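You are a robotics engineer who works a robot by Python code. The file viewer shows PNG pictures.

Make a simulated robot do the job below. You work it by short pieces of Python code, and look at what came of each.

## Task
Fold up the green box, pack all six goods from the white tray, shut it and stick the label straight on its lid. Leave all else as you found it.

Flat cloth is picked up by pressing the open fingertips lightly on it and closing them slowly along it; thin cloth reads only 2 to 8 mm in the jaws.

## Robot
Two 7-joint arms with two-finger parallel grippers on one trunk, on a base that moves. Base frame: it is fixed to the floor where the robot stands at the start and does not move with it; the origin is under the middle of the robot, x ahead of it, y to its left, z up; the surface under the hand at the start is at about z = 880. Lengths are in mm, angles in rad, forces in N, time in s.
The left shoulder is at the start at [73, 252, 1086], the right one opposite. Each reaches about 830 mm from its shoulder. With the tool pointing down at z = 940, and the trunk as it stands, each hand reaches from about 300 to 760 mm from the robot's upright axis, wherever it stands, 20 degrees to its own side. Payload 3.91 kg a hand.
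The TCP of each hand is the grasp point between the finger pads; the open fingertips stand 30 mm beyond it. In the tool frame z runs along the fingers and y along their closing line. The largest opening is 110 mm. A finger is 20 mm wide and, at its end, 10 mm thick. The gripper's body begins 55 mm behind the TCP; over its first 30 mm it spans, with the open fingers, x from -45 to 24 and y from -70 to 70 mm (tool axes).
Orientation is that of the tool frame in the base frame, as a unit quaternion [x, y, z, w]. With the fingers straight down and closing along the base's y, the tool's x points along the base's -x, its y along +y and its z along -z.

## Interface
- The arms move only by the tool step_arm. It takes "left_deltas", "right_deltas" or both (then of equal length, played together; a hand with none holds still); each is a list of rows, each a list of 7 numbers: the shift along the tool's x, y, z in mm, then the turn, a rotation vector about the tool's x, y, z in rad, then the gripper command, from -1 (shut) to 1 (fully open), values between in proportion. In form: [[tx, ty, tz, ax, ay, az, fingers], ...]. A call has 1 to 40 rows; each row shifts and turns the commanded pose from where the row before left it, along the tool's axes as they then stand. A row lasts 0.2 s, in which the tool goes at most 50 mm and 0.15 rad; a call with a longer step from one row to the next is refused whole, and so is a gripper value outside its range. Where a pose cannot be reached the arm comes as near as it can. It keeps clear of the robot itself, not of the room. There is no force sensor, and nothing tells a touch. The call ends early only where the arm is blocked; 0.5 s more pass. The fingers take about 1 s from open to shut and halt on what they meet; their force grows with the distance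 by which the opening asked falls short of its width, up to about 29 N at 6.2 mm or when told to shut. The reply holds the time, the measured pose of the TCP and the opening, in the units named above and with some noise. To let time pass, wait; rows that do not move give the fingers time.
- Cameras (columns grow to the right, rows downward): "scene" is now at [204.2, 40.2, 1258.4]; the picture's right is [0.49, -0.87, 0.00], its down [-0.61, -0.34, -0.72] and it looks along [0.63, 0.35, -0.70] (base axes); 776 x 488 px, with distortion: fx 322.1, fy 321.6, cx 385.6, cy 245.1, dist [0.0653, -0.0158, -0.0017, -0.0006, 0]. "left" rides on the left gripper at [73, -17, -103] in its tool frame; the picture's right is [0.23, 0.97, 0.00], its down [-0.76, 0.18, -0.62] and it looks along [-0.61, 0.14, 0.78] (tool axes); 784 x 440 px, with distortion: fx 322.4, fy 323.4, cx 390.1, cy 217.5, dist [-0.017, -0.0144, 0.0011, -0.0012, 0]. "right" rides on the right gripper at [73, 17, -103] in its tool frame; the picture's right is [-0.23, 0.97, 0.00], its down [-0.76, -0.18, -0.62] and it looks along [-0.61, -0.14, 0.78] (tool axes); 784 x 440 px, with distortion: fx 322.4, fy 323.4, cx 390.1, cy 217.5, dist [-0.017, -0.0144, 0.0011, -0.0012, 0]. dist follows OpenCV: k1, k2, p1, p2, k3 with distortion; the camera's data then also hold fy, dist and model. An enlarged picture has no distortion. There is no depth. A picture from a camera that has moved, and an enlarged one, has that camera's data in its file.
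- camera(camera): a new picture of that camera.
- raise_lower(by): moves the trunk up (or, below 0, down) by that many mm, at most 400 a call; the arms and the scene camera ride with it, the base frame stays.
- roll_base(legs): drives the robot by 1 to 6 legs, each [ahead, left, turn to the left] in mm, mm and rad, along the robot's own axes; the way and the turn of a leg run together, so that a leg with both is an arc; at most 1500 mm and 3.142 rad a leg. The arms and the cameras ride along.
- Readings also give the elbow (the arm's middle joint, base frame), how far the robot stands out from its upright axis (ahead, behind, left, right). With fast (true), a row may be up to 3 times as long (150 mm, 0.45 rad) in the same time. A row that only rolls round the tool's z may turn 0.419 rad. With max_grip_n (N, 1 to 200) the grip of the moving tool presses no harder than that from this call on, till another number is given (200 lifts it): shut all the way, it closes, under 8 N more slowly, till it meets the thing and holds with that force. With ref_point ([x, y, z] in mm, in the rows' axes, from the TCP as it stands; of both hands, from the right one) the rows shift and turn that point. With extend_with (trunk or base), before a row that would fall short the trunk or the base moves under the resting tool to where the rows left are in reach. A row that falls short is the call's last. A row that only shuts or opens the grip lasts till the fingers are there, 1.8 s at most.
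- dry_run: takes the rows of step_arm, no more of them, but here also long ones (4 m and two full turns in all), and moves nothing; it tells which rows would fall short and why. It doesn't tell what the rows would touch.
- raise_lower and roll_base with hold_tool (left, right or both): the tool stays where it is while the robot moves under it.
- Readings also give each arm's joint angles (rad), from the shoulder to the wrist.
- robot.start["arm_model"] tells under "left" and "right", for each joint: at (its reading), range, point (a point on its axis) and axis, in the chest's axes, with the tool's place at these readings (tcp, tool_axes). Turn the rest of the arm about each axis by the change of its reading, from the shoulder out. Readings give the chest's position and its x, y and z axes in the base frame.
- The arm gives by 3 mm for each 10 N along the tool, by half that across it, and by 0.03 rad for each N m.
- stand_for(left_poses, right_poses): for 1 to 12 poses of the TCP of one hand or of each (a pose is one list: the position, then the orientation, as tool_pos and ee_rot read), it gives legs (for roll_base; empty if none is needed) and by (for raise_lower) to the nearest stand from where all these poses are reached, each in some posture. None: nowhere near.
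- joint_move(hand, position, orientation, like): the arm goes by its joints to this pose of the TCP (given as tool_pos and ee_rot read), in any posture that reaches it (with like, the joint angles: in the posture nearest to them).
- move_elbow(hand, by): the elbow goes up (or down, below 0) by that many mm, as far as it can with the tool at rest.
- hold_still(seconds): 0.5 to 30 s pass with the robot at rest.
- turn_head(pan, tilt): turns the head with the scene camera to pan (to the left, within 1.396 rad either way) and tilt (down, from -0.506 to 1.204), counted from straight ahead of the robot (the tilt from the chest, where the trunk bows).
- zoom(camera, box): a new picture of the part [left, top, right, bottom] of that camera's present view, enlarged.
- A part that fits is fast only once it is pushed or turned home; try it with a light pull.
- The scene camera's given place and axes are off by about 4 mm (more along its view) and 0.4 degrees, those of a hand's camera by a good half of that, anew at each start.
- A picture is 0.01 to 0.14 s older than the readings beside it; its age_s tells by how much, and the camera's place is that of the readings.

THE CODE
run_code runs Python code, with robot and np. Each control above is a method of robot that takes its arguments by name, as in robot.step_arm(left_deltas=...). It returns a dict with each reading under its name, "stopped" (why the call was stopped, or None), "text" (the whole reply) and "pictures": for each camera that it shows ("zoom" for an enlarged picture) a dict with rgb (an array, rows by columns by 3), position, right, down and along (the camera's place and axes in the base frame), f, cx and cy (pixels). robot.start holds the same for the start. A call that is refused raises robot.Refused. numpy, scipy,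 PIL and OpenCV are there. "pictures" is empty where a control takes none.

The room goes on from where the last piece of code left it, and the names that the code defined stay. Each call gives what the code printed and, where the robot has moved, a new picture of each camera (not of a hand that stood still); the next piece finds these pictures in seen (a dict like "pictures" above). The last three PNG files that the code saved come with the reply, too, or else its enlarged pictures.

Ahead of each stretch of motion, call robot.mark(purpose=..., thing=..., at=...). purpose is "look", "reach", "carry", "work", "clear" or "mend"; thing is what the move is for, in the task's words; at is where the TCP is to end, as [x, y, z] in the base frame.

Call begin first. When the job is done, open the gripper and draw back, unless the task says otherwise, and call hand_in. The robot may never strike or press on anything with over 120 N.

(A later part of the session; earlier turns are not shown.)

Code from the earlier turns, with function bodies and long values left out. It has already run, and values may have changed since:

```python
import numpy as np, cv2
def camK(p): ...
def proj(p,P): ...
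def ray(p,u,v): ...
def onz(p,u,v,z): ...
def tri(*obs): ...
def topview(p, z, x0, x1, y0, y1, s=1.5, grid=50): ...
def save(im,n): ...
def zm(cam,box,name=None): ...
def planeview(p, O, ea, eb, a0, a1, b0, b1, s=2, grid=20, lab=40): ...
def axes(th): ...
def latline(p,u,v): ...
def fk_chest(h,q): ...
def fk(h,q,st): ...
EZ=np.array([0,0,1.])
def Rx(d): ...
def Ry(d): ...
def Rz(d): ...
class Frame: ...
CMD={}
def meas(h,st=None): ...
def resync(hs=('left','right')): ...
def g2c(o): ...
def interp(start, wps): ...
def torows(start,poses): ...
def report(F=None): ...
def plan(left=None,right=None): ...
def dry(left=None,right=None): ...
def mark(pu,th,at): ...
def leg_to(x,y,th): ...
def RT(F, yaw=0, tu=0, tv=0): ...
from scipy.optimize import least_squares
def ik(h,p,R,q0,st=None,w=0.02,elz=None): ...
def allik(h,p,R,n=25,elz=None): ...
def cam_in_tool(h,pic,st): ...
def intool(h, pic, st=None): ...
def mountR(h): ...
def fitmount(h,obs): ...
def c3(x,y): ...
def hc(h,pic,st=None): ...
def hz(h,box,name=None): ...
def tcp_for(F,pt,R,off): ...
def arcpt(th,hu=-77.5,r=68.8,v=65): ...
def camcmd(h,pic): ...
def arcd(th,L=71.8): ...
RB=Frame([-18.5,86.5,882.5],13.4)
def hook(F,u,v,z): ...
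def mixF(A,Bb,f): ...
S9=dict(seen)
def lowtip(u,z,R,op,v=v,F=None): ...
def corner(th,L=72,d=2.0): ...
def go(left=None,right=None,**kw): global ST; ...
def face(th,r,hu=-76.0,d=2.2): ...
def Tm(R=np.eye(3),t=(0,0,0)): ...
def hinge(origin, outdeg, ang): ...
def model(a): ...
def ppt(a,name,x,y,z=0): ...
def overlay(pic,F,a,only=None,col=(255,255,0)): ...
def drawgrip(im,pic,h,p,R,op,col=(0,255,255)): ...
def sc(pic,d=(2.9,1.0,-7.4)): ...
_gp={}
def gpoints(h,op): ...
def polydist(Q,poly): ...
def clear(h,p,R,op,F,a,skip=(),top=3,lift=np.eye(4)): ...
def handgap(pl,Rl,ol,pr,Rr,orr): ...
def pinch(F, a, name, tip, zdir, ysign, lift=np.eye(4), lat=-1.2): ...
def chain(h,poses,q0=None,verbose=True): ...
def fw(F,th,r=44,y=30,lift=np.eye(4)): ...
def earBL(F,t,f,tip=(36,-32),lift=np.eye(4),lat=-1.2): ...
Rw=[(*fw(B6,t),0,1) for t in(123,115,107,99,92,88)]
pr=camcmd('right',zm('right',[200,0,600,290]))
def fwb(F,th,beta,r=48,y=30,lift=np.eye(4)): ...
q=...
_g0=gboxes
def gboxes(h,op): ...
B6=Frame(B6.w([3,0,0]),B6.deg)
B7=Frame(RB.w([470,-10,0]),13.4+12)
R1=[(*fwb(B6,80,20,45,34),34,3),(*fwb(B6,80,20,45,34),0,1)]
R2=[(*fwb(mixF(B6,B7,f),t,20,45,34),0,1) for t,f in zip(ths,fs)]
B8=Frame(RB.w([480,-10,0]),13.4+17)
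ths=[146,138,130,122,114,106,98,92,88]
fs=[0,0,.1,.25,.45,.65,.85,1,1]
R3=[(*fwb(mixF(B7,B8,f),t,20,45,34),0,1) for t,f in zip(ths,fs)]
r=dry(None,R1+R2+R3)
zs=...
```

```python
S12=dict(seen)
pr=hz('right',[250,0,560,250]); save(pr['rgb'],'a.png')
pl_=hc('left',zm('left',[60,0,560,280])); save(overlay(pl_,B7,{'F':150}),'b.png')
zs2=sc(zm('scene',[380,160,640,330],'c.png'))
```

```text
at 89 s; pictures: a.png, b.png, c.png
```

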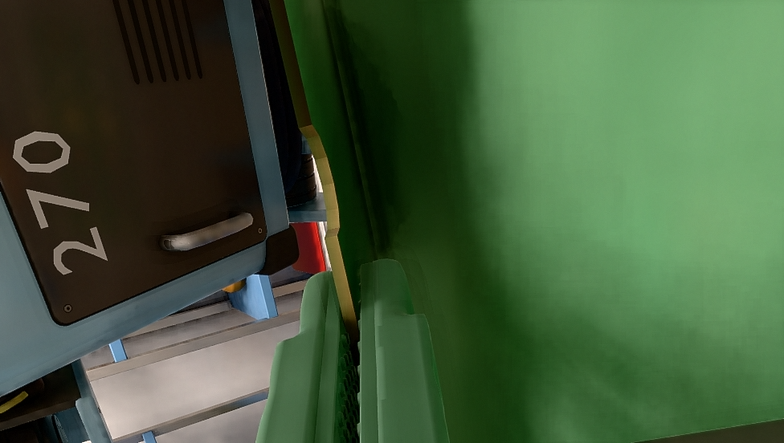

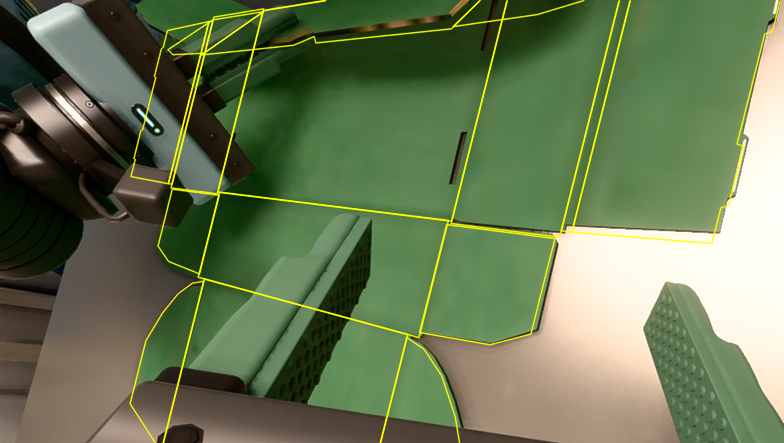

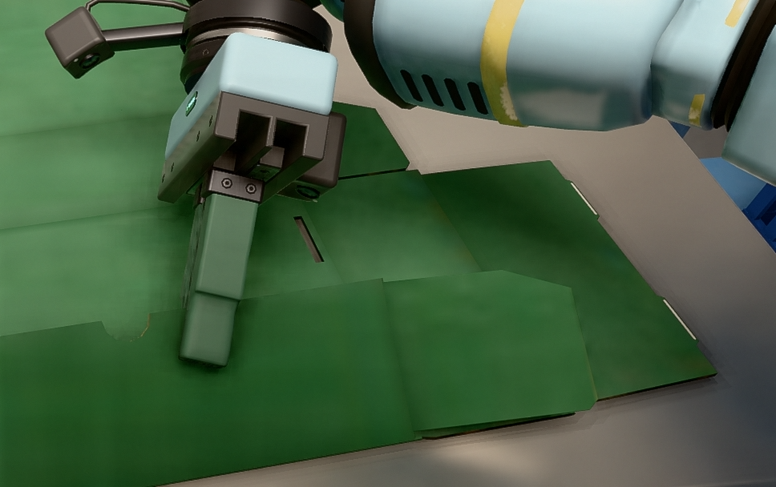

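```python
def up(z): return Tm(t=(0,0,z))
R4=[(*fwb(B8,t,20,45,34,up(z)),0,1) for t,z in((83,6),(78,18),(73,30),(70,38),(69,41))]
r=dry(None,R3[:-1]+R4)
if 'every row' in r['text']:
    mark('carry','green box',R4[-1][0])
    go(None,R3[:-1]+R4); report(B8)
    zs=sc(zm('scene',[150,100,650,410]))
    save(overlay(zs,Frame(B8.O+EZ*41,B8.deg),{'F':69}),'a.png')
    pl_=hc('left',zm('left',[60,0,560,280])); save(overlay(pl_,Frame(B8.O+EZ*41,B8.deg),{'F':69}),'b.png')
```

```text
rows 14 | every row is in reach
left box [150.3 235.4 116. ] err [0.3 0.4 1. ] rot [ 0.1 -0.1 -0.2] open 90.1 q [2.087, 0.693, -1.433, 1.014, 2.377, -1.911, 0.592] elb [215.8, 596.9, 1086.5]
right box [-104.2  -44.3  106.8] err [ 0.7 -0.  -2.1] rot [0.2 0.  0.3] open 2.3 q [2.447, 0.796, -1.684, 2.356, -1.543, 1.049, -0.33] elb [393.2, -300.5, 1171.0]
at 92 s; pictures: scene, right, a.png, b.png
```

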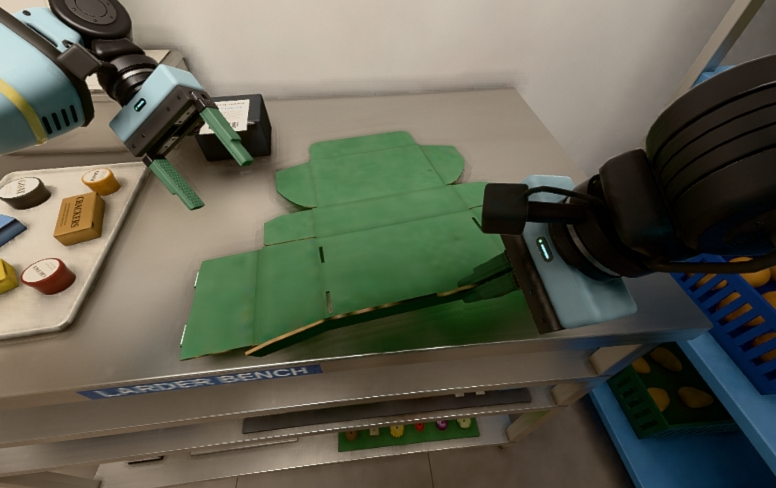

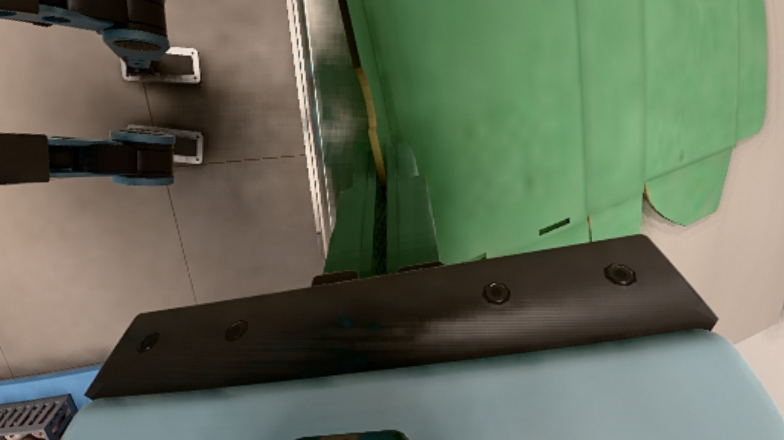

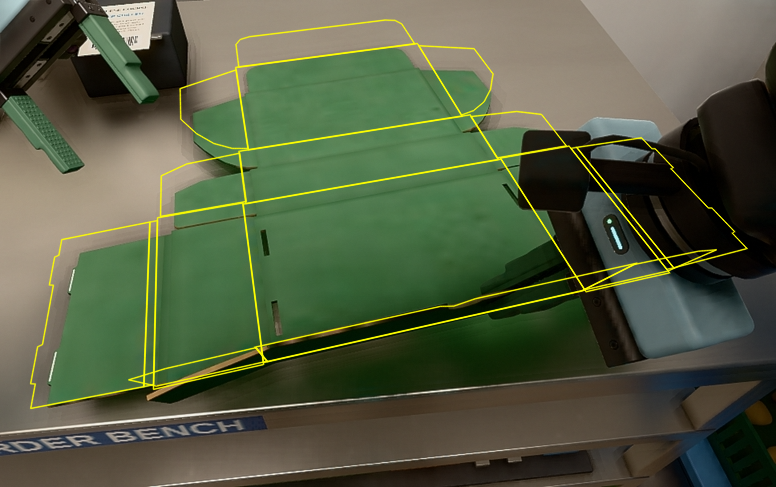

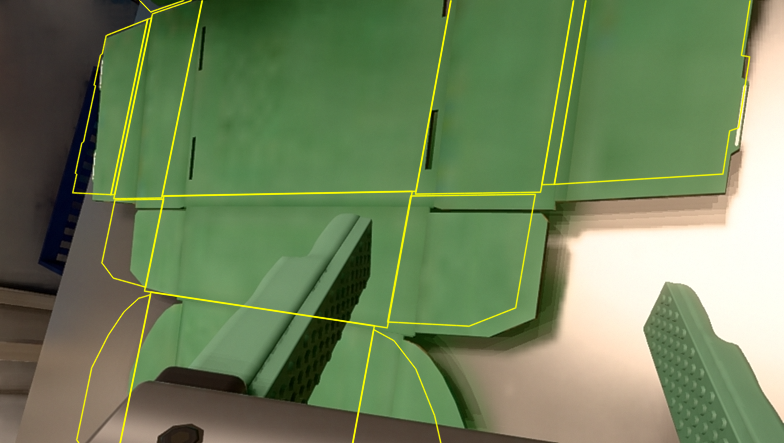

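```python
S13=dict(seen)
za=sc(zm('scene',[170,270,370,390],'a.png'))
zb=sc(zm('scene',[240,170,400,270],'b.png'))
pl_=hc('left',zm('left',[250,60,500,260],'c.png'))
```

```text
at 92 s; pictures: a.png, b.png, c.png
```

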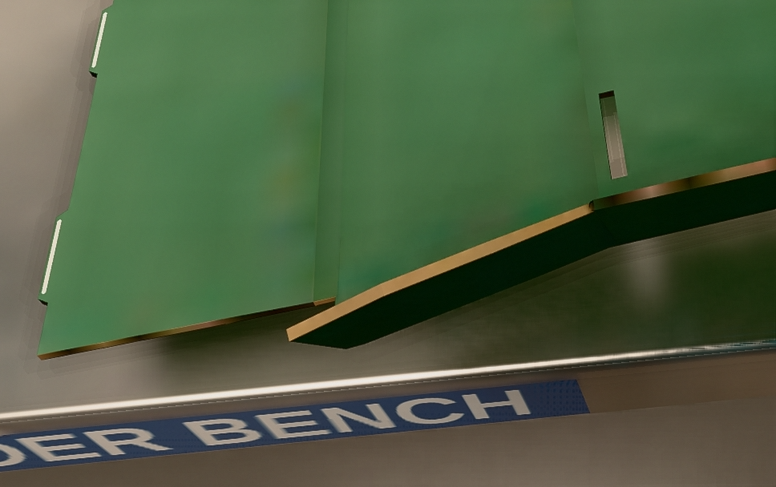

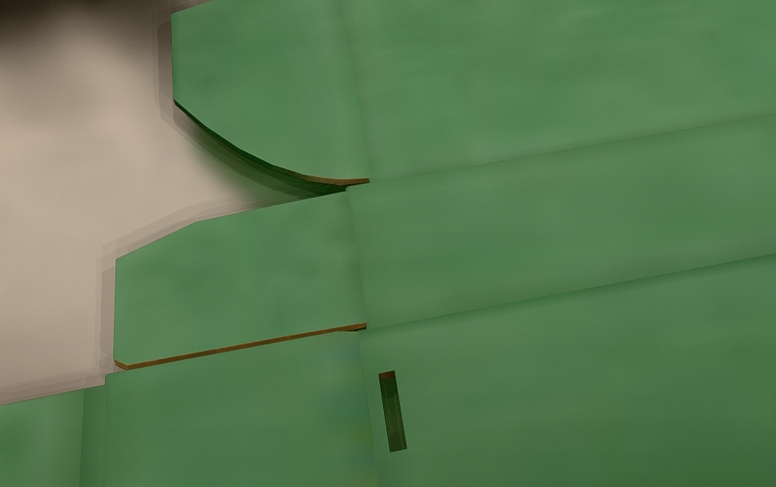

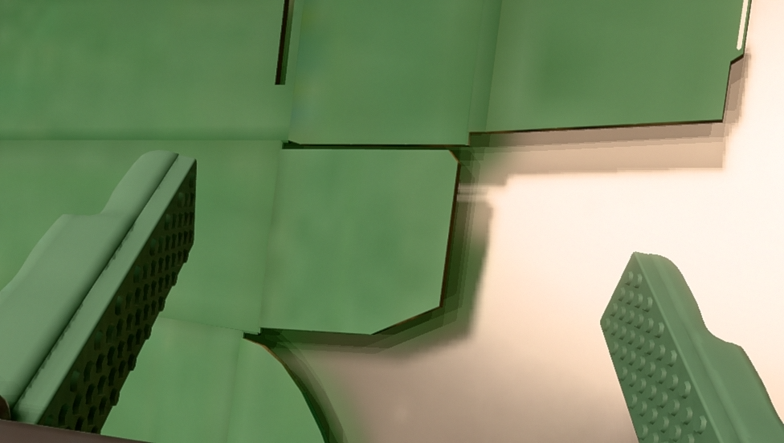

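```python
for nm,a,b in(('ear tip chamfer',(116,259),(441,306)),('ear top corner',(196,222),(373,333)),('ear root top',(346,190),(261,328)),('ear tip low',(114,360),(457,161)),('ear root low',(366,324),(283,150)),('outer wall back corner',(105,374),(469,146))):
    X,e=tri((zb,*a),(pl_,*b)); print(nm,B8.l(X).round(1),e)
zl=hc('left',zm('left',[300,0,560,146])); save(zl['rgb'],'a.png')
zl2=hc('left',robot.camera(camera='left')['pictures']['left']); save(zl2['rgb'],'b.png')
```

```text
ear tip chamfer [133.8 188.2  13.7] [1.8, 1.8]
ear top corner [146.1 163.1  12.7] [1.7, 1.7]
ear root top [150.  114.   12.8] [1.0, 1.0]
ear tip low [ 85.3 187.6  19. ] [1.7, 1.7]
ear root low [ 81.8 113.9  19. ] [1.3, 1.3]
outer wall back corner [ 80.3 190.6  18.8] [2.2, 2.2]
at 92 s; pictures: a.png, b.png
```

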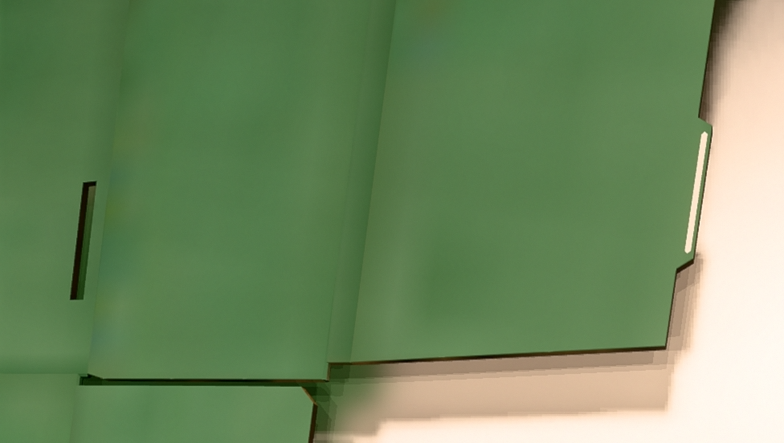

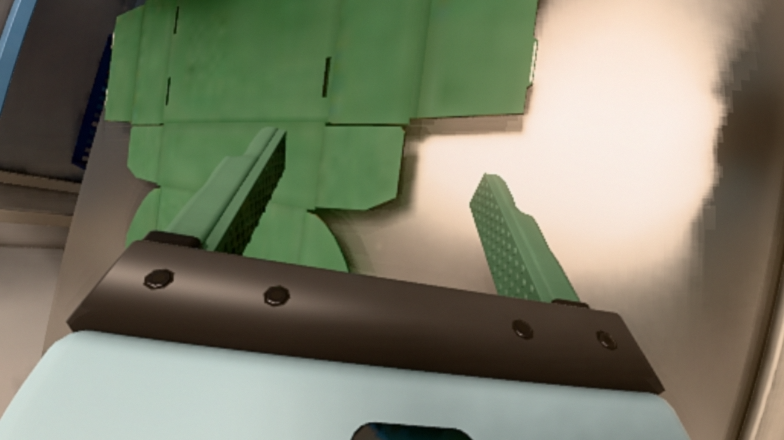

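```python
B8a=Frame(B8.w([2,-5,0]),B8.deg)   # where the blank really is
pE,RE=earBL(B8a,0,55)
fall=np.array([0,-np.cos(np.radians(55)),-np.sin(np.radians(55))])
print('tool y',(RE[:,1]@B8a.R).round(2),'z',(RE[:,2]@B8a.R).round(2))
def scoopE(edge,depth,op,r=25,F=B8a,R=RE):   # edge: (v,z) of the ear's lower tip edge
    pt=np.array([77.5+r,edge[0],edge[1]])+fall*depth
    return tcp_for(F,pt,R,[0,op/2,30])
pS=scoopE((192+9,33),-4,84)
Lw=[(pS+EZ*25+B8a.V*6,RE,84,3),(pS,RE,84,3)]
R5=[(*fwb(B8,t,20,45,34,up(z)),0,1) for t,z in((68,48),(66,59),(64,68),(63,72))]
print(clear('left',pS,RE,84,Frame(B8a.O+EZ*35,B8a.deg),{'F':70}))
r=dry(Lw,R5)
if 'every row' in r['text']:
    mark('reach','green box back ear',pS)
    go(Lw,R5); report(B8a)
    zb=sc(zm('scene',[220,150,400,263],'b.png'))
    pl_=hc('left',zm('left',[200,0,600,260],'c.png'))
```

```text
tool y [ 0.    0.82 -0.57] z [-0.64 -0.44 -0.63]
[(8, 'tip+1', 'BL'), (20, 'tip+1', 'IL'), (21, 'tip+1', 'OL')]
rows 6 | every row is in reach
left box [121.4 181.4  79.6] err [-0.4 -0.7  0.4] rot [ 0.1 -0.1 -0.2] open 83.6 q [2.049, 0.653, -1.463, 1.155, 2.386, -1.738, 0.663] elb [224.7, 586.6, 1068.9]
right box [-113.7  -38.6  134.5] err [ 0.1  0.7 -2.2] rot [0.1 0.  0.3] open 2.3 q [2.536, 0.829, -1.651, 2.416, -1.564, 1.044, -0.286] elb [384.6, -308.7, 1182.3]
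at 94 s; pictures: scene, right, left, b.png, c.png
```

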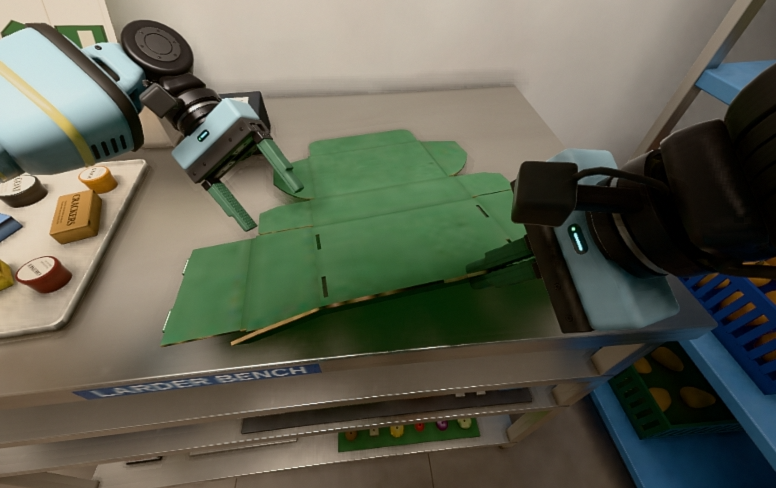

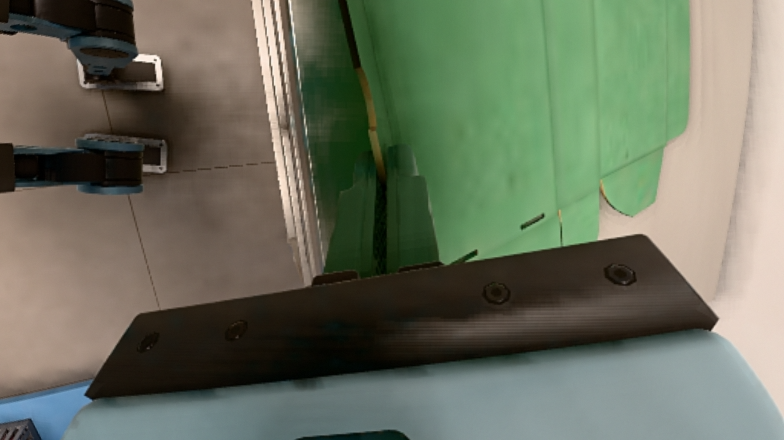

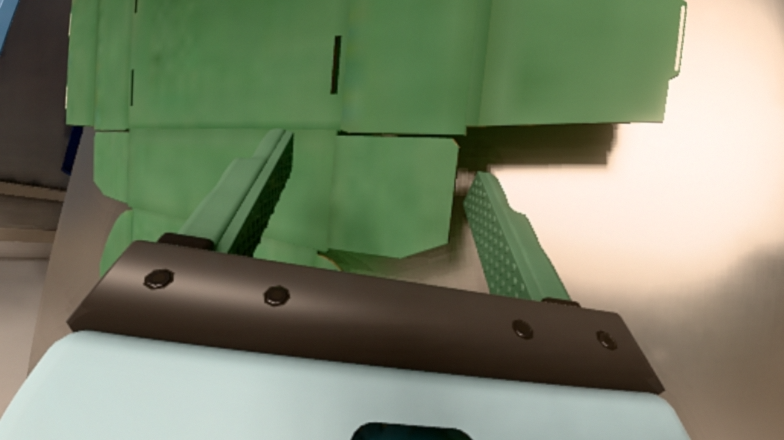

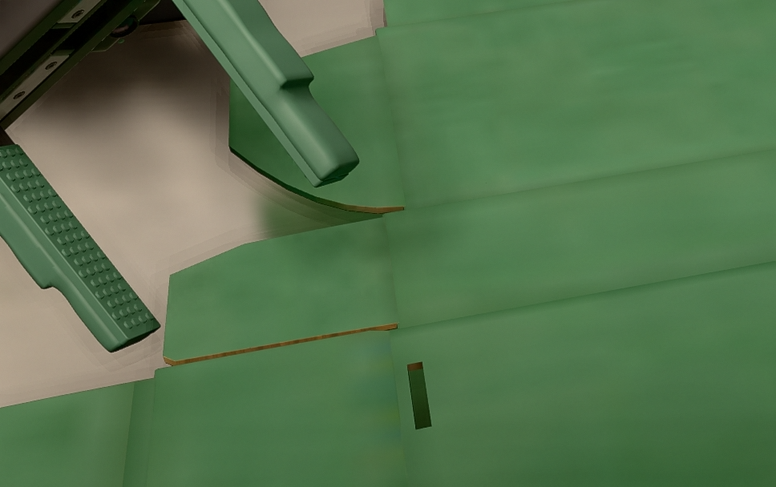

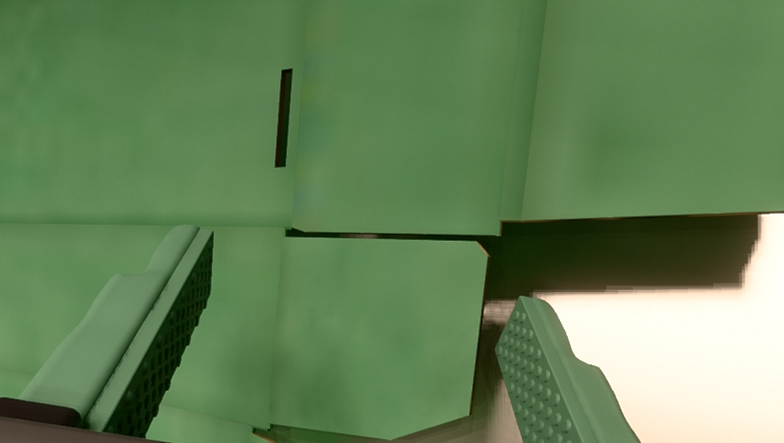

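```python
for nm,a,b in(('ear tip chamfer',(170,275),(470,415)),('ear root top',(385,217),(271,424)),('ear tip low',(164,356),(488,256)),('ear root low',(397,323),(286,238))):
    X,e=tri((zb,*a),(pl_,*b)); print(nm,B8a.l(X).round(1),e)
p,R=meas('left'); print('finger tip',B8a.l(p+R@[0,42,30]).round(1))
X,e=tri((zb,161,326),(pl_,521,296)); print('pad corner seen',B8a.l(X).round(1),e,'model',B8a.l(p+R@[9.7,42.6,30]).round(1))
```

```text
ear tip chamfer [131.2 193.   29.7] [1.8, 1.8]
ear root top [147.2 117.9  26.8] [1.0, 1.0]
ear tip low [ 83.5 192.7  38.2] [2.1, 2.1]
ear root low [ 79.4 118.7  39. ] [1.3, 1.3]
finger tip [102.2 202.7  36.7]
pad corner seen [ 96.3 198.9  36.9] [7.5, 7.5] model [ 94.8 206.8  41.4]
at 94 s; pictures: none, as the robot has not moved
```

```python
def lt(pt,op): return (tcp_for(B8a,pt,RE,[0,op/2,30]),RE,op,1)
pE,RE=earBL(B8a,0,55,(36,-30))
Lw=[lt((102.5,196,26),80),lt((102.5,187,15),76),lt((102.5,185,18),72),lt((103,182,22),68),lt((104,177,23),64),lt((105.5,171,21),60),lt((107,165,16),58),(pE,RE,56,1),(pE,RE,56,1)]
pr_,Rr_,_=CMD['right']
Rw=[(pr_,Rr_,0,2)]+[(*fwb(B8,t,20,45,34,up(z)),0,1) for t,z in((67,63),(74,46),(82,28),(90,12),(96,3),(99,0),(99,0))]
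r=dry(Lw,Rw)
if 'every row' in r['text']:
    mark('reach','green box back ear',pE)
    if go(Lw,Rw): go([(pE,RE,0,1)])
    report(B8a)
    zb=sc(zm('scene',[220,150,400,263])); save(overlay(zb,B8a,{'F':99,'BL':55}),'a.png')
    pl_=hc('left',zm('left',[200,0,600,260])); save(overlay(pl_,B8a,{'F':99,'BL':55}),'b.png')
```

```text
rows 9 | every row is in reach
left box [125.4 152.9  49.3] err [-1.3 -0.9  1.7] rot [-0.2 -0.2 -0.1] open 2.3 q [1.988, 0.569, -1.461, 1.072, 2.347, -1.702, 0.623] elb [245.0, 567.4, 1051.6]
right box [-66.6 -39.1  73.9] err [2.6 0.2 1.4] rot [ 0.2 -0.3 -0.3] open 2.3 q [2.337, 0.585, -1.721, 1.881, -1.061, 1.286, -0.623] elb [425.2, -232.4, 1150.4]
at 97 s; pictures: scene, right, left, a.png, b.png
```

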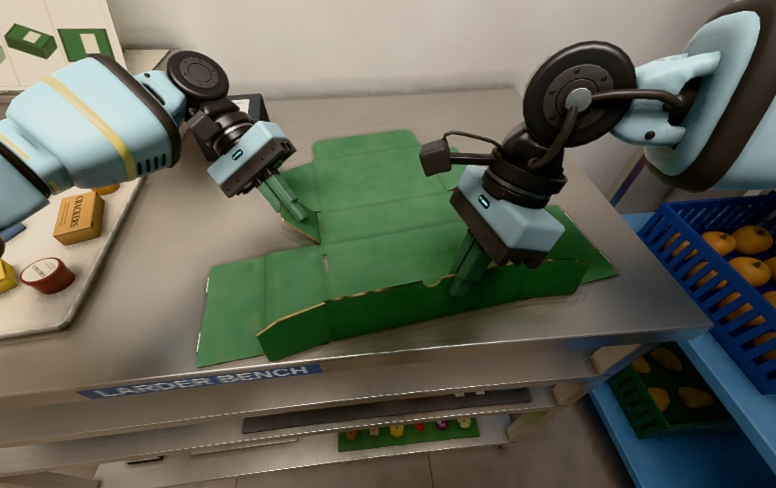

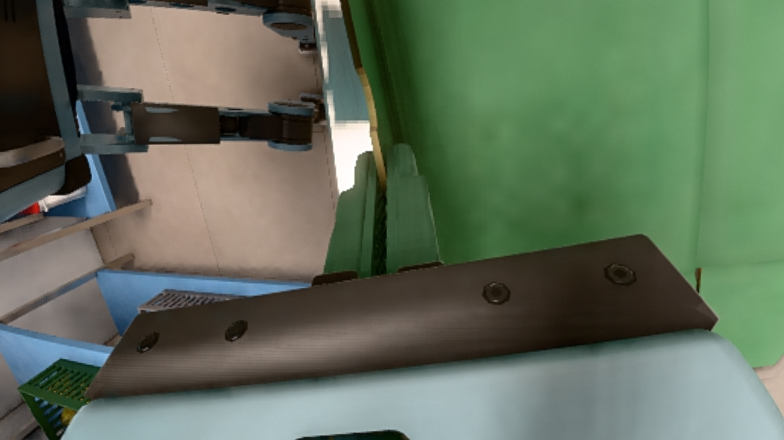

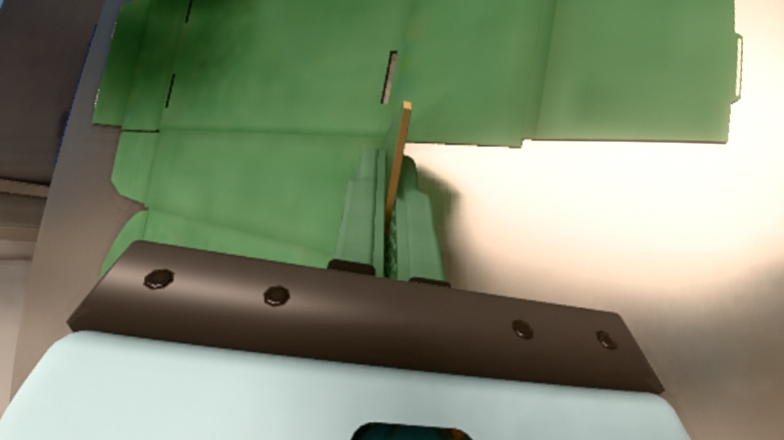

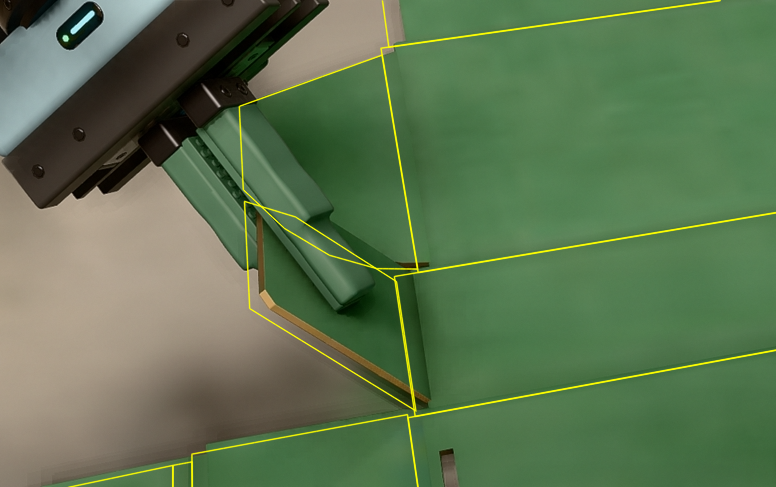

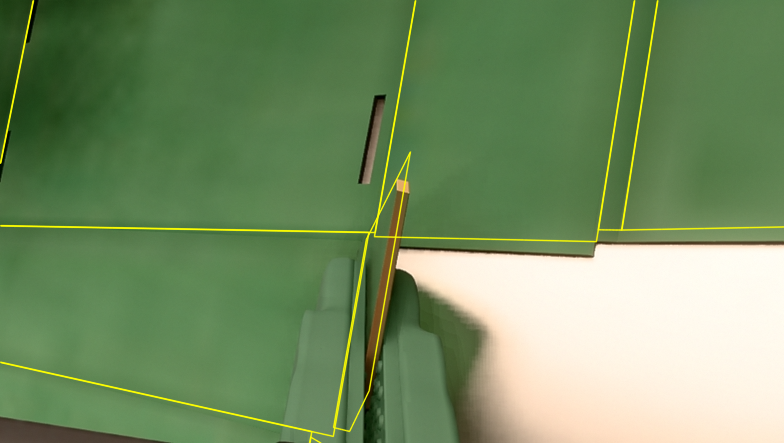

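```python
for nm,uv,m in(('slot near',(379.5,96),(25,115.5)),('slot far',(364,183),(57,115.5)),('outer corner',(594,254),(79,194.5))):
    print(nm,B8a.l(onz(pl_,*uv,882.5)).round(1),m)
full=hc('left',seen['left'])
for nm,uv,m in(('R slot',(170,91),(41,-115.5)),('inner corner',(727,142),(73,270.7))):
    print(nm,B8a.l(onz(full,*uv,882.5)).round(1),m)
B9=Frame(B8a.w([1.5,-1.5,0]),B8a.deg)
# grip in the ear's frame
M=model({'BL':55})['BL'][0]; tipb=B9.l(CMD['left'][0]+RE[:,2]*30); tipE=(tipb-M[:3,3])@M[:3,:3]; print('tip in ear',tipE.round(1))
```

```text
slot near [ 27.5 114.3   0. ] (25, 115.5)
slot far [ 59.7 114.2   0. ] (57, 115.5)
outer corner [ 82.8 194.5   0. ] (79, 194.5)
R slot [  39.8 -120.7    0. ] (41, -115.5)
inner corner [ 77.  270.7   0. ] (73, 270.7)
tip in ear [ 36.9 -28.5  -2.4]
at 97 s; pictures: none, as the robot has not moved
```

```python
B9=Frame(B8a.w([1.0,-1.0,0]),B8a.deg-0.6)
tipE=(36.7,-28.5)
def phi(t): return float(np.interp(t,[0,20,45,70,90,110,130,142],[55,50,35,12,-5,-15,-24,-28]))
ths=[2,6,12,19,26,33,39,45,50,55,60,65,70,76,82,88,95,102,109,116,123,129,134,136]
Lw=[(*earBL(B9,t,phi(t),tipE),0,1) for t in ths]
pr_,Rr_,_=CMD['right']
pW=B9.w([-85,-265,135])
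Rw=[(pr_,Rr_,30,2),(pr_-Rr_[:,2]*45,Rr_,40,2),(pW,RT(B9,-90,5,15),50,6)]
Lw=[(*CMD['left'][:2],0,2)]+Lw
P,n=plan(Lw,Rw)
for t in(90,120,136,141):
    a={'B':t,'BL':phi(t),'F':82,'D':6*(t>100)}; print(t,clear('left',*earBL(B9,t,phi(t),tipE),3,B9,a,skip=('BL',)),clear('right',*Rw[-1][:3],B9,a,top=2))
print(chain('right',[Rw[-1][:2]]))
r=dry(Lw,Rw)
if 'every row' in r['text']:
    mark('work','green box back wall',Lw[-1][0])
    go(Lw,Rw); report(B9)
    zs=sc(zm('scene',[150,100,650,410])); save(overlay(zs,B9,{'F':82,'B':136,'BL':phi(136)}),'a.png')
```

```text
90 [(21, 'tip-1', 'OL'), (21, 'tip+1', 'OL'), (23, 'tip+1', 'table')] [(79, 'tip-1', 'FR'), (84, 'tip+1', 'FR')]
120 [(20, 'tip-1', 'OL'), (23, 'tip-1', 'table'), (27, 'tip+1', 'OL')] [(79, 'tip-1', 'FR'), (84, 'shank+1', 'WR')]
136 [(21, 'tip-1', 'OL'), (24, 'tip-1', 'table'), (27, 'mount-1', 'BL')] [(74, 'tip+1', 'WR'), (79, 'tip-1', 'FR')]
141 [(22, 'tip-1', 'OL'), (24, 'tip-1', 'table'), (27, 'mount+1', 'BL')] [(75, 'tip+1', 'WR'), (79, 'tip-1', 'WR')]
[(array([ 2.46476863,  1.10026327, -1.6812638 ,  1.86053391, -1.16208838,
        1.52745776, -1.09081235]), np.float64(0.0006167300690880401), np.float64(3.2178233084205262e-06), array([ 238.2978172 , -533.5949764 ,  263.95682239]))]
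rows 26 | every row is in reach
left box [ 61.8 172.4  54. ] err [-0.3  0.3  1.2] rot [-0.3  0.1  0.1] open 2.2 q [1.799, 1.101, -1.276, 2.196, 1.37, -0.855, -0.956] elb [93.3, 665.3, 1040.3]
right box [ -83.3 -264.6  131. ] err [ 1.7  0.4 -4. ] rot [ 0.2 -0.1  0.1] open 49.8 q [2.461, 1.098, -1.682, 1.861, -1.164, 1.52, -1.091] elb [338.8, -377.5, 1142.1]
at 103 s; pictures: scene, right, left, a.png
```

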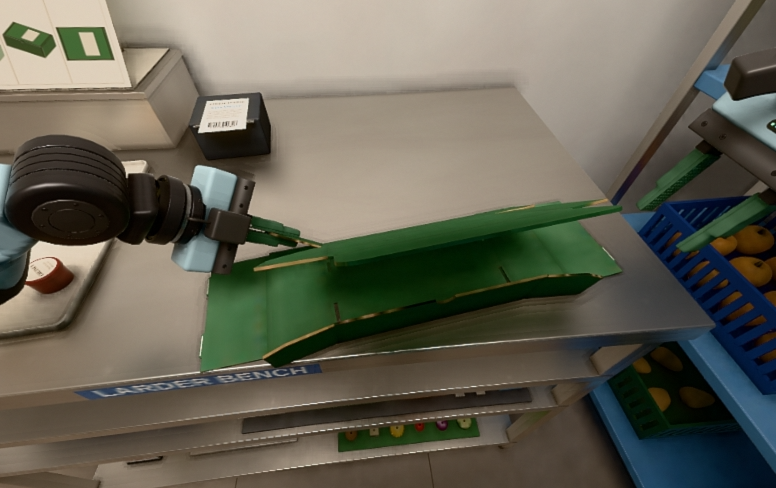

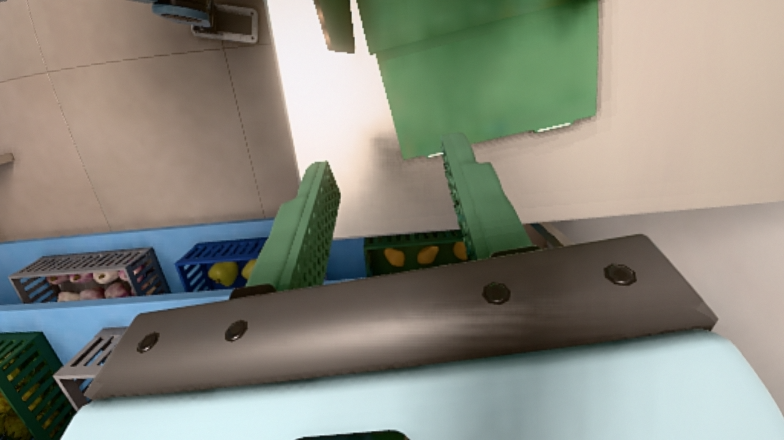

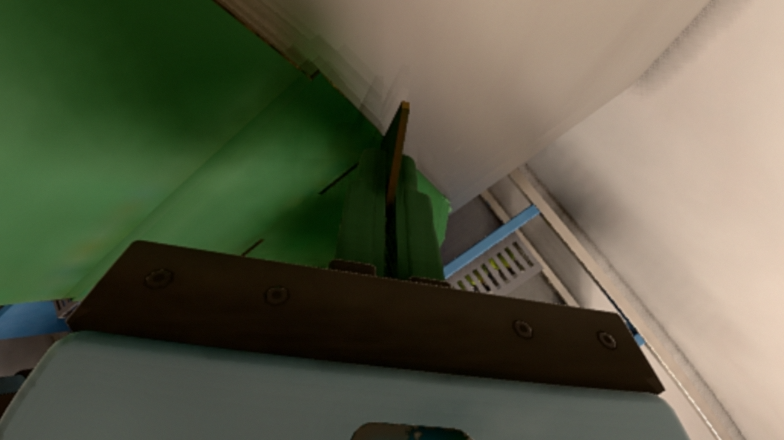

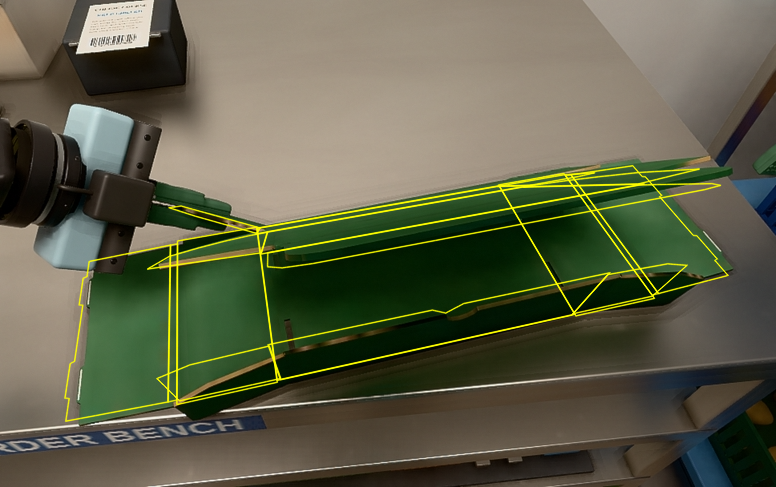

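```python
S14=dict(seen)
za=sc(zm('scene',[250,295,370,375],'a.png'))
zb=sc(zm('scene',[505,245,625,320],'b.png'))
zr=camcmd('right',zm('right',[260,0,460,112],'c.png'))
```

```text
at 103 s; pictures: a.png, b.png, c.png
```

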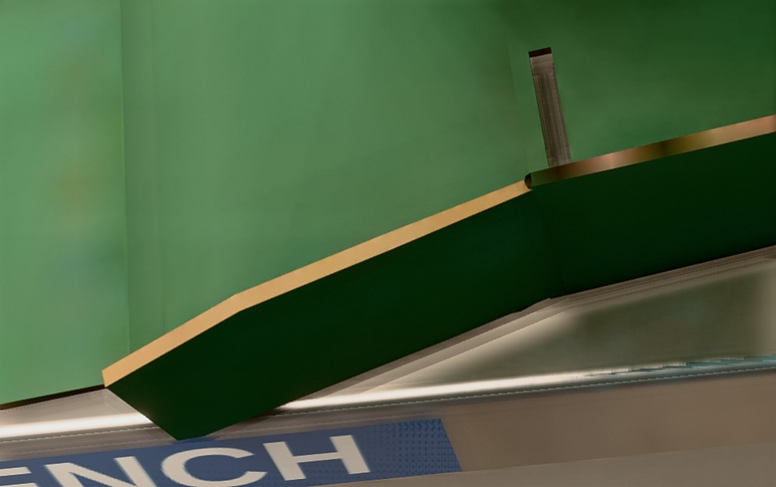

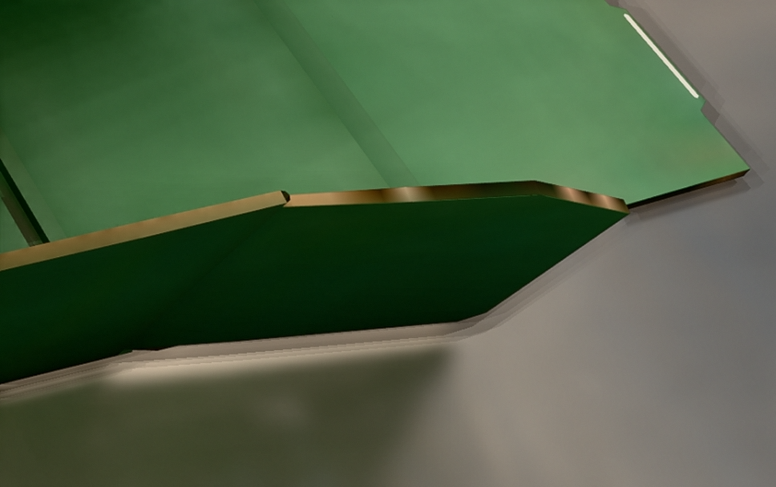

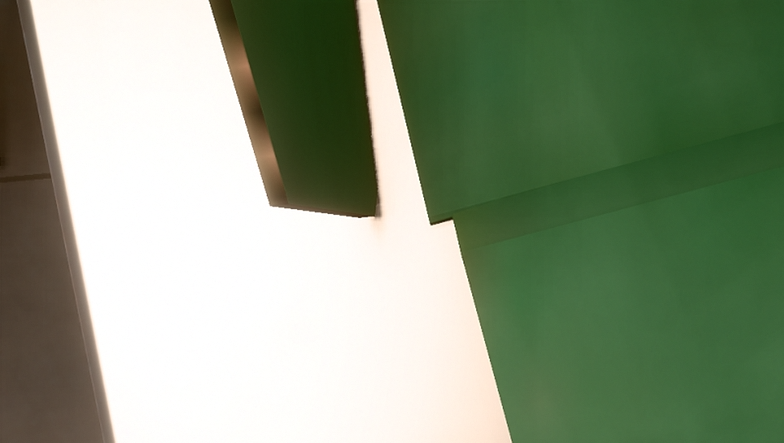

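```python
def phib(t): return float(np.interp(t,[78,110,130,142],[4,-13,-24,-28]))
Lw=[(*earBL(B9,t,phi(t),tipE),0,1) for t in(140,142,142)]+[(*earBL(B9,t,phib(t),tipE),0,1) for t in(138,131,124,117,110,103,96,90,85,82)]
r=dry(Lw)
mark('work','green box back wall',Lw[-1][0])
go(Lw); report(B9)
zs=sc(zm('scene',[150,20,700,400])); save(overlay(zs,B9,{'F':78,'B':82,'BL':2,'FL':-12,'FR':-12}),'a.png')
```

```text
rows 13 | every row is in reach
left box [ 83.  178.9  48.8] err [-0.4  0.2  1.4] rot [ 0.2 -0.1  0.1] open 2.2 q [1.794, 1.059, -1.271, 1.913, 1.955, -0.915, -0.524] elb [103.6, 659.9, 1037.8]
right box [ -83.2 -264.6  131.1] err [ 1.8  0.4 -3.9] rot [ 0.2 -0.1  0.1] open 49.8 q [2.466, 1.096, -1.679, 1.859, -1.161, 1.525, -1.089] elb [341.4, -378.1, 1139.9]
at 106 s; pictures: scene, left, a.png
```

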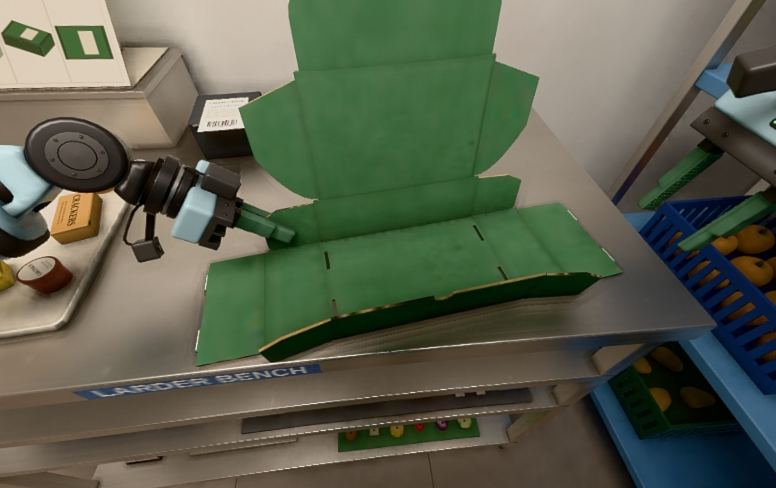

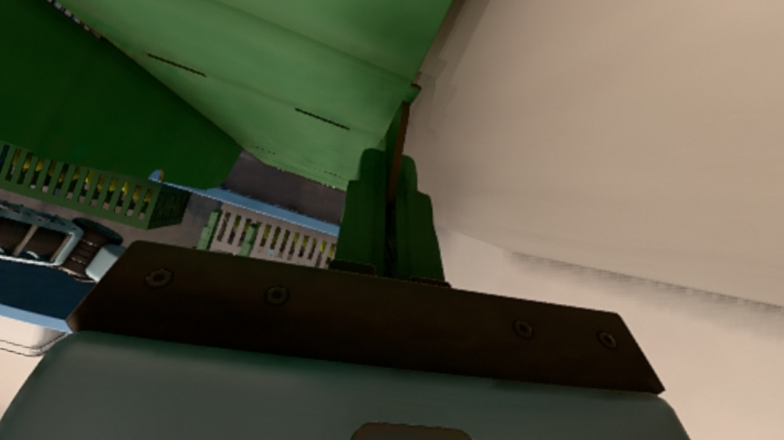

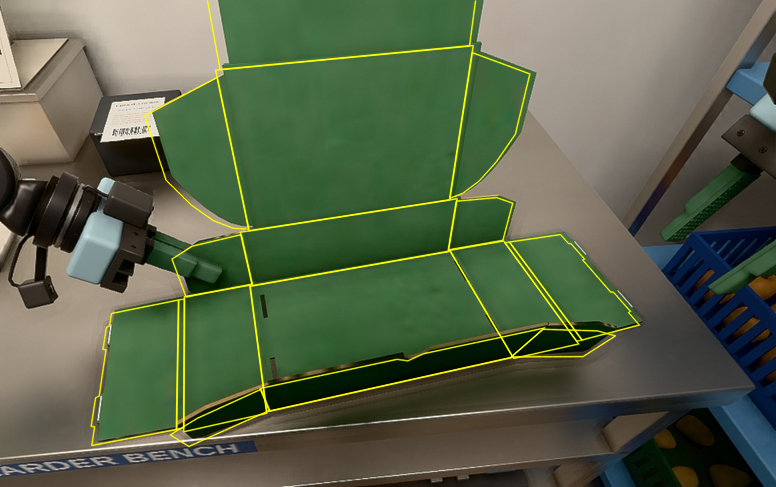

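```python
B9=Frame(B9.w([0,-2,0]),B9.deg)
pa,Ra=fwb(B9,82,20,92,88); pb,Rb=fwb(B9,82,20,45,72)
Rw=[(pa,Ra,46,5),(pb,Rb,40,3),(pb,Rb,0,1)]
aa={'F':80,'B':82,'FL':-12,'FR':-12}
P,n=plan(None,Rw); print([clear('right',*x,B9,aa,top=1) for x in P['right'][:-1]])
r=dry(None,Rw)
mark('reach','green box front wall',pb)
go(None,Rw)
mark('work','green box back ear',CMD['left'][0])
go([(*CMD['left'][:2],50,1)]); report(B9)
zs=sc(zm('scene',[150,20,700,400])); save(overlay(zs,B9,{'F':82,'B':80,'BL':8,'FL':-12,'FR':-12}),'a.png')
```

```text
[[(57, 'tip-1', 'FR')], [(40, 'tip-1', 'FR')], [(30, 'tip-1', 'FR')], [(28, 'tip-1', 'FR')], [(26, 'tip-1', 'F')], [(18, 'tip-1', 'F')], [(17, 'tip-1', 'F')], [(16, 'shank-1', 'F')]]
rows 9 | every row is in reach
left box [ 84.1 180.7  48.2] err [ 0.7 -0.   0.8] rot [ 0.  -0.1  0.1] open 50.1 q [1.794, 1.058, -1.269, 1.909, 1.958, -0.916, -0.525] elb [103.6, 659.9, 1037.8]
right box [-87.5 -80.6  71.2] err [ 1.4  1.7 -1.1] rot [-0.2  0.   0.2] open 2.5 q [2.375, 0.827, -1.726, 2.159, -1.325, 1.143, -0.593] elb [394.3, -306.5, 1147.0]
at 109 s; pictures: scene, right, left, a.png
```

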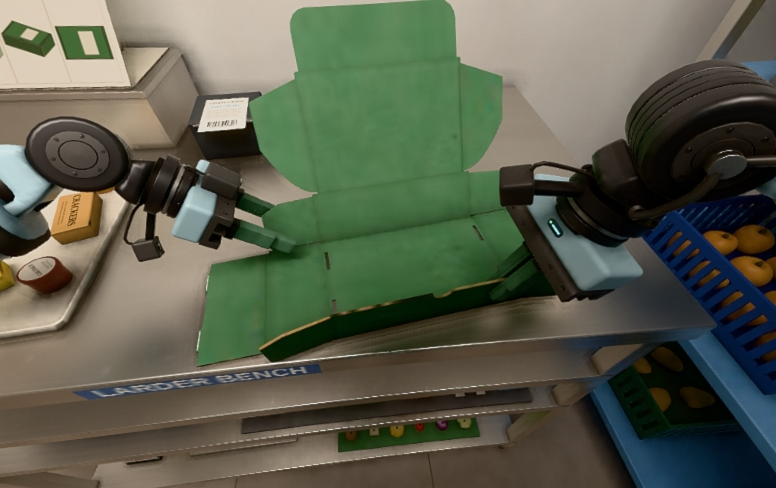

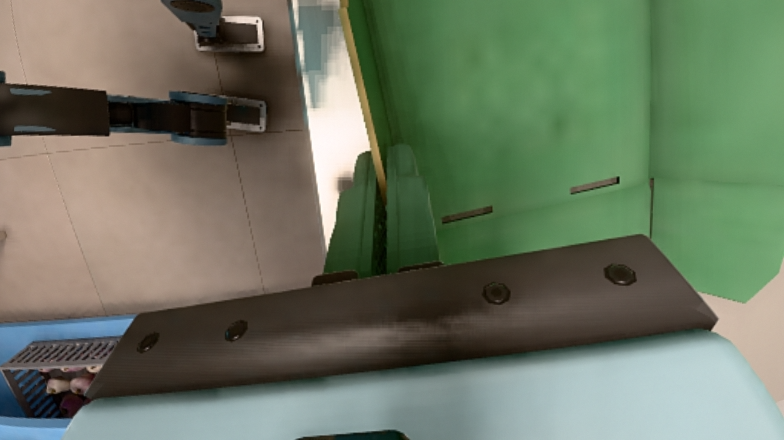

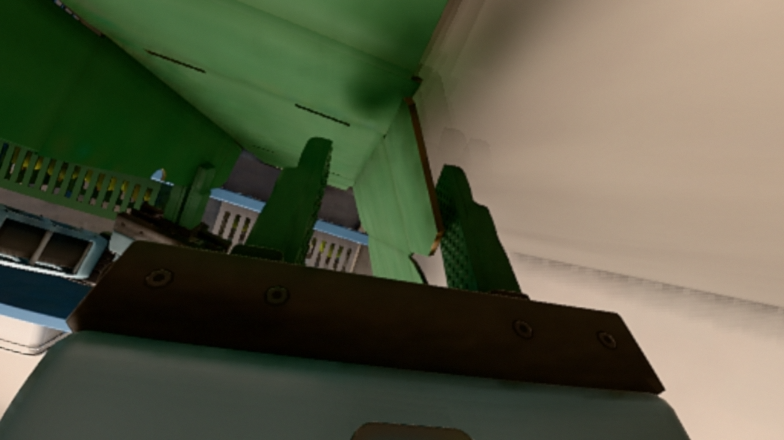

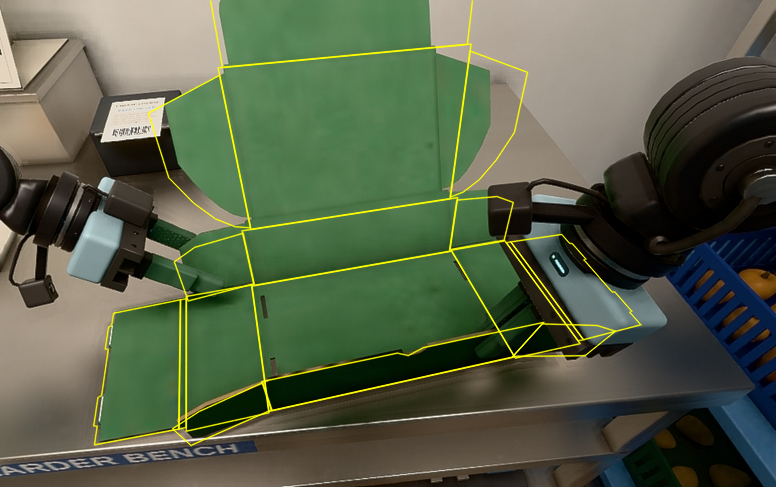

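```python
def fit(F,a,free,obs,fitF=False,verbose=True):
    # obs: (pic, panel, x, y, (u,v))
    def un(x):
        aa=dict(a); aa.update(zip(free,x)); FF=F
        if fitF: FF=Frame(F.w([x[-3],x[-2],0]),F.deg+x[-1])
        return aa,FF
    def f(x):
        aa,FF=un(x); Md=model(aa); r=[]
        for pic,nm,px,py,uv in obs:
            P=FF.w((Md[nm][0]@[px,py,0,1])[:3]); r+=list((proj(pic,P)[0]-uv)/pic['f']*np.linalg.norm(P-pic['position']))
        return r
    s=least_squares(f,[a.get(k,0) for k in free]+[0,0,0]*fitF); aa,FF=un(s.x)
    if verbose: print({k:round(float(aa[k]),1) for k in free},s.x[-3:].round(1) if fitF else '','res',np.round(s.fun,1))
    return aa,FF
S15=dict(seen); ps=sc(seen['scene'])
aa,_=fit(B9,{'B':65,'F':82},['B','D','T'],[(ps,'D',151.5,110.5,(296,72)),(ps,'D',151.5,-110.5,(459,57)),(ps,'D',0,110.5,(317,193)),(ps,'D',0,-110.5,(465,171)),(ps,'T',67,88,(305,7))])
aa.update(BL=3,FL=-12,FR=-12)
save(overlay(zs,B9,aa),'a.png')
save(overlay(hc('left',seen['left']),B9,aa),'b.png')
```

```text
{'B': 63.0, 'D': -4.2, 'T': -3.9}  res [ -6.4   1.7   0.5   0.5  -1.5   3.5  -2.6   3.1 -10.4   1.1]
at 109 s; pictures: a.png, b.png
```

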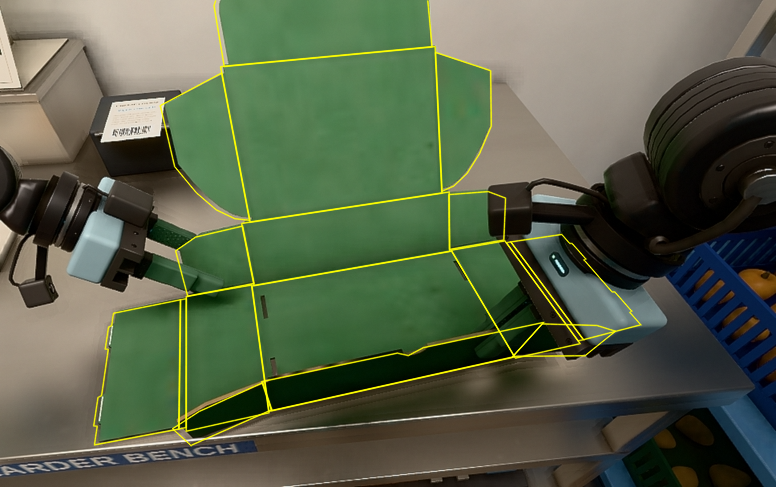

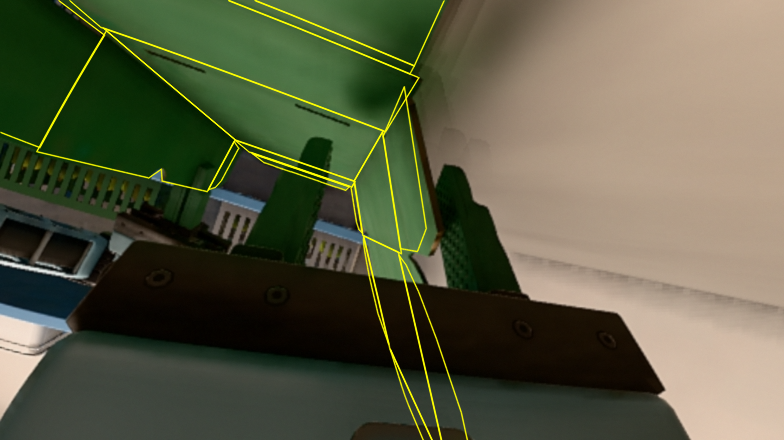

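```python
def earB(F,t,f,beta,tip,op=None,side='L',lift=np.eye(4)):
    b=np.radians(beta); lat=-1.2 if op is None else -2.4+op/2
    if side=='L': return pinch(F,{'B':t,'BL':f},'BL',(tip[0],-tip[1]),(-np.cos(b),np.sin(b)),-1,lift,lat)
    return pinch(F,{'B':t,'BR':f},'BR',(tip[0],tip[1]),(-np.cos(b),-np.sin(b)),1,lift,lat)
seq=[(70,0,44,(41,30),48),(72,8,49,(45,31),46),(74,18,54,(47,32),44),(75,28,59,(48,32),42),(76,38,63,(48,32),40),(75,48,67,(48,32),40),(74,58,71,(48,32),40),(72,68,74,(48,32),40),(70,78,77,(48,31),40),(68,86,78,(48,30),40)]
Lw=[(*earB(B9,t,f,b,tip,op),op,1) for t,f,b,tip,op in seq]
for (t,f,b,tip,op),w in zip(seq,Lw):
    print(f,B9.l(w[0]).round(0),[clear('left',*w[:3],B9,{'B':t+d,'BL':f,'F':82,'FL':-12,'D':-3},skip=('BL',),top=1) for d in(-8,0,8)],handgap(*w[:3],*CMD['right']))
for q,e,er,el in chain('left',[w[:2] for w in Lw])[::3]: print(q.round(2),round(e),el.round(0))
r=dry(Lw)
```

```text
0 [ 75. 182.  55.] [[(20, 'tip+1', 'table')], [(20, 'tip+1', 'table')], [(20, 'tip+1', 'table')]] 244
8 [ 66. 180.  60.] [[(24, 'tip+1', 'OL')], [(20, 'side', 'WL')], [(17, 'side', 'WL')]] 238
18 [ 56. 174.  65.] [[(27, 'tip+1', 'OL')], [(16, 'side', 'WL')], [(9, 'side', 'WL')]] 218
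28 [ 48. 166.  68.] [[(30, 'tip+1', 'OL')], [(16, 'side', 'WL')], [(3, 'side', 'WL')]] 196
38 [ 41. 157.  70.] [[(33, 'tip+1', 'OL')], [(20, 'side', 'WL')], [(1, 'side', 'WL')]] 177
48 [ 39. 146.  72.] [[(36, 'tip+1', 'OL')], [(23, 'side', 'WL')], [(4, 'side', 'WL')]] 161
58 [ 38. 135.  74.] [[(37, 'mount+1', 'BL')], [(24, 'side', 'WL')], [(5, 'side', 'WL')]] 150
68 [ 40. 124.  76.] [[(36, 'mount+1', 'BL')], [(25, 'side', 'WL')], [(6, 'side', 'WL')]] 135
78 [ 44. 113.  76.] [[(34, 'mount+1', 'BL')], [(24, 'side', 'WL')], [(5, 'side', 'WL')]] 125
86 [ 48. 105.  76.] [[(32, 'mount+1', 'BL')], [(25, 'side', 'WL')], [(7, 'side', 'WL')]] 104
[ 1.83  1.   -1.27  1.81  2.11 -1.1  -0.49] 0 [272. 517. 153.]
[ 2.06  0.92 -1.4   2.04  1.67 -1.23  0.38] 0 [298. 500. 196.]
[ 2.2   0.67 -1.49  1.92  1.68 -1.5   1.01] 0 [351. 436. 228.]
[ 2.23  0.47 -1.55  1.62  1.85 -1.65  1.38] 0 [381. 377. 238.]
rows 20 | every row is in reach
at 109 s; pictures: scene
```

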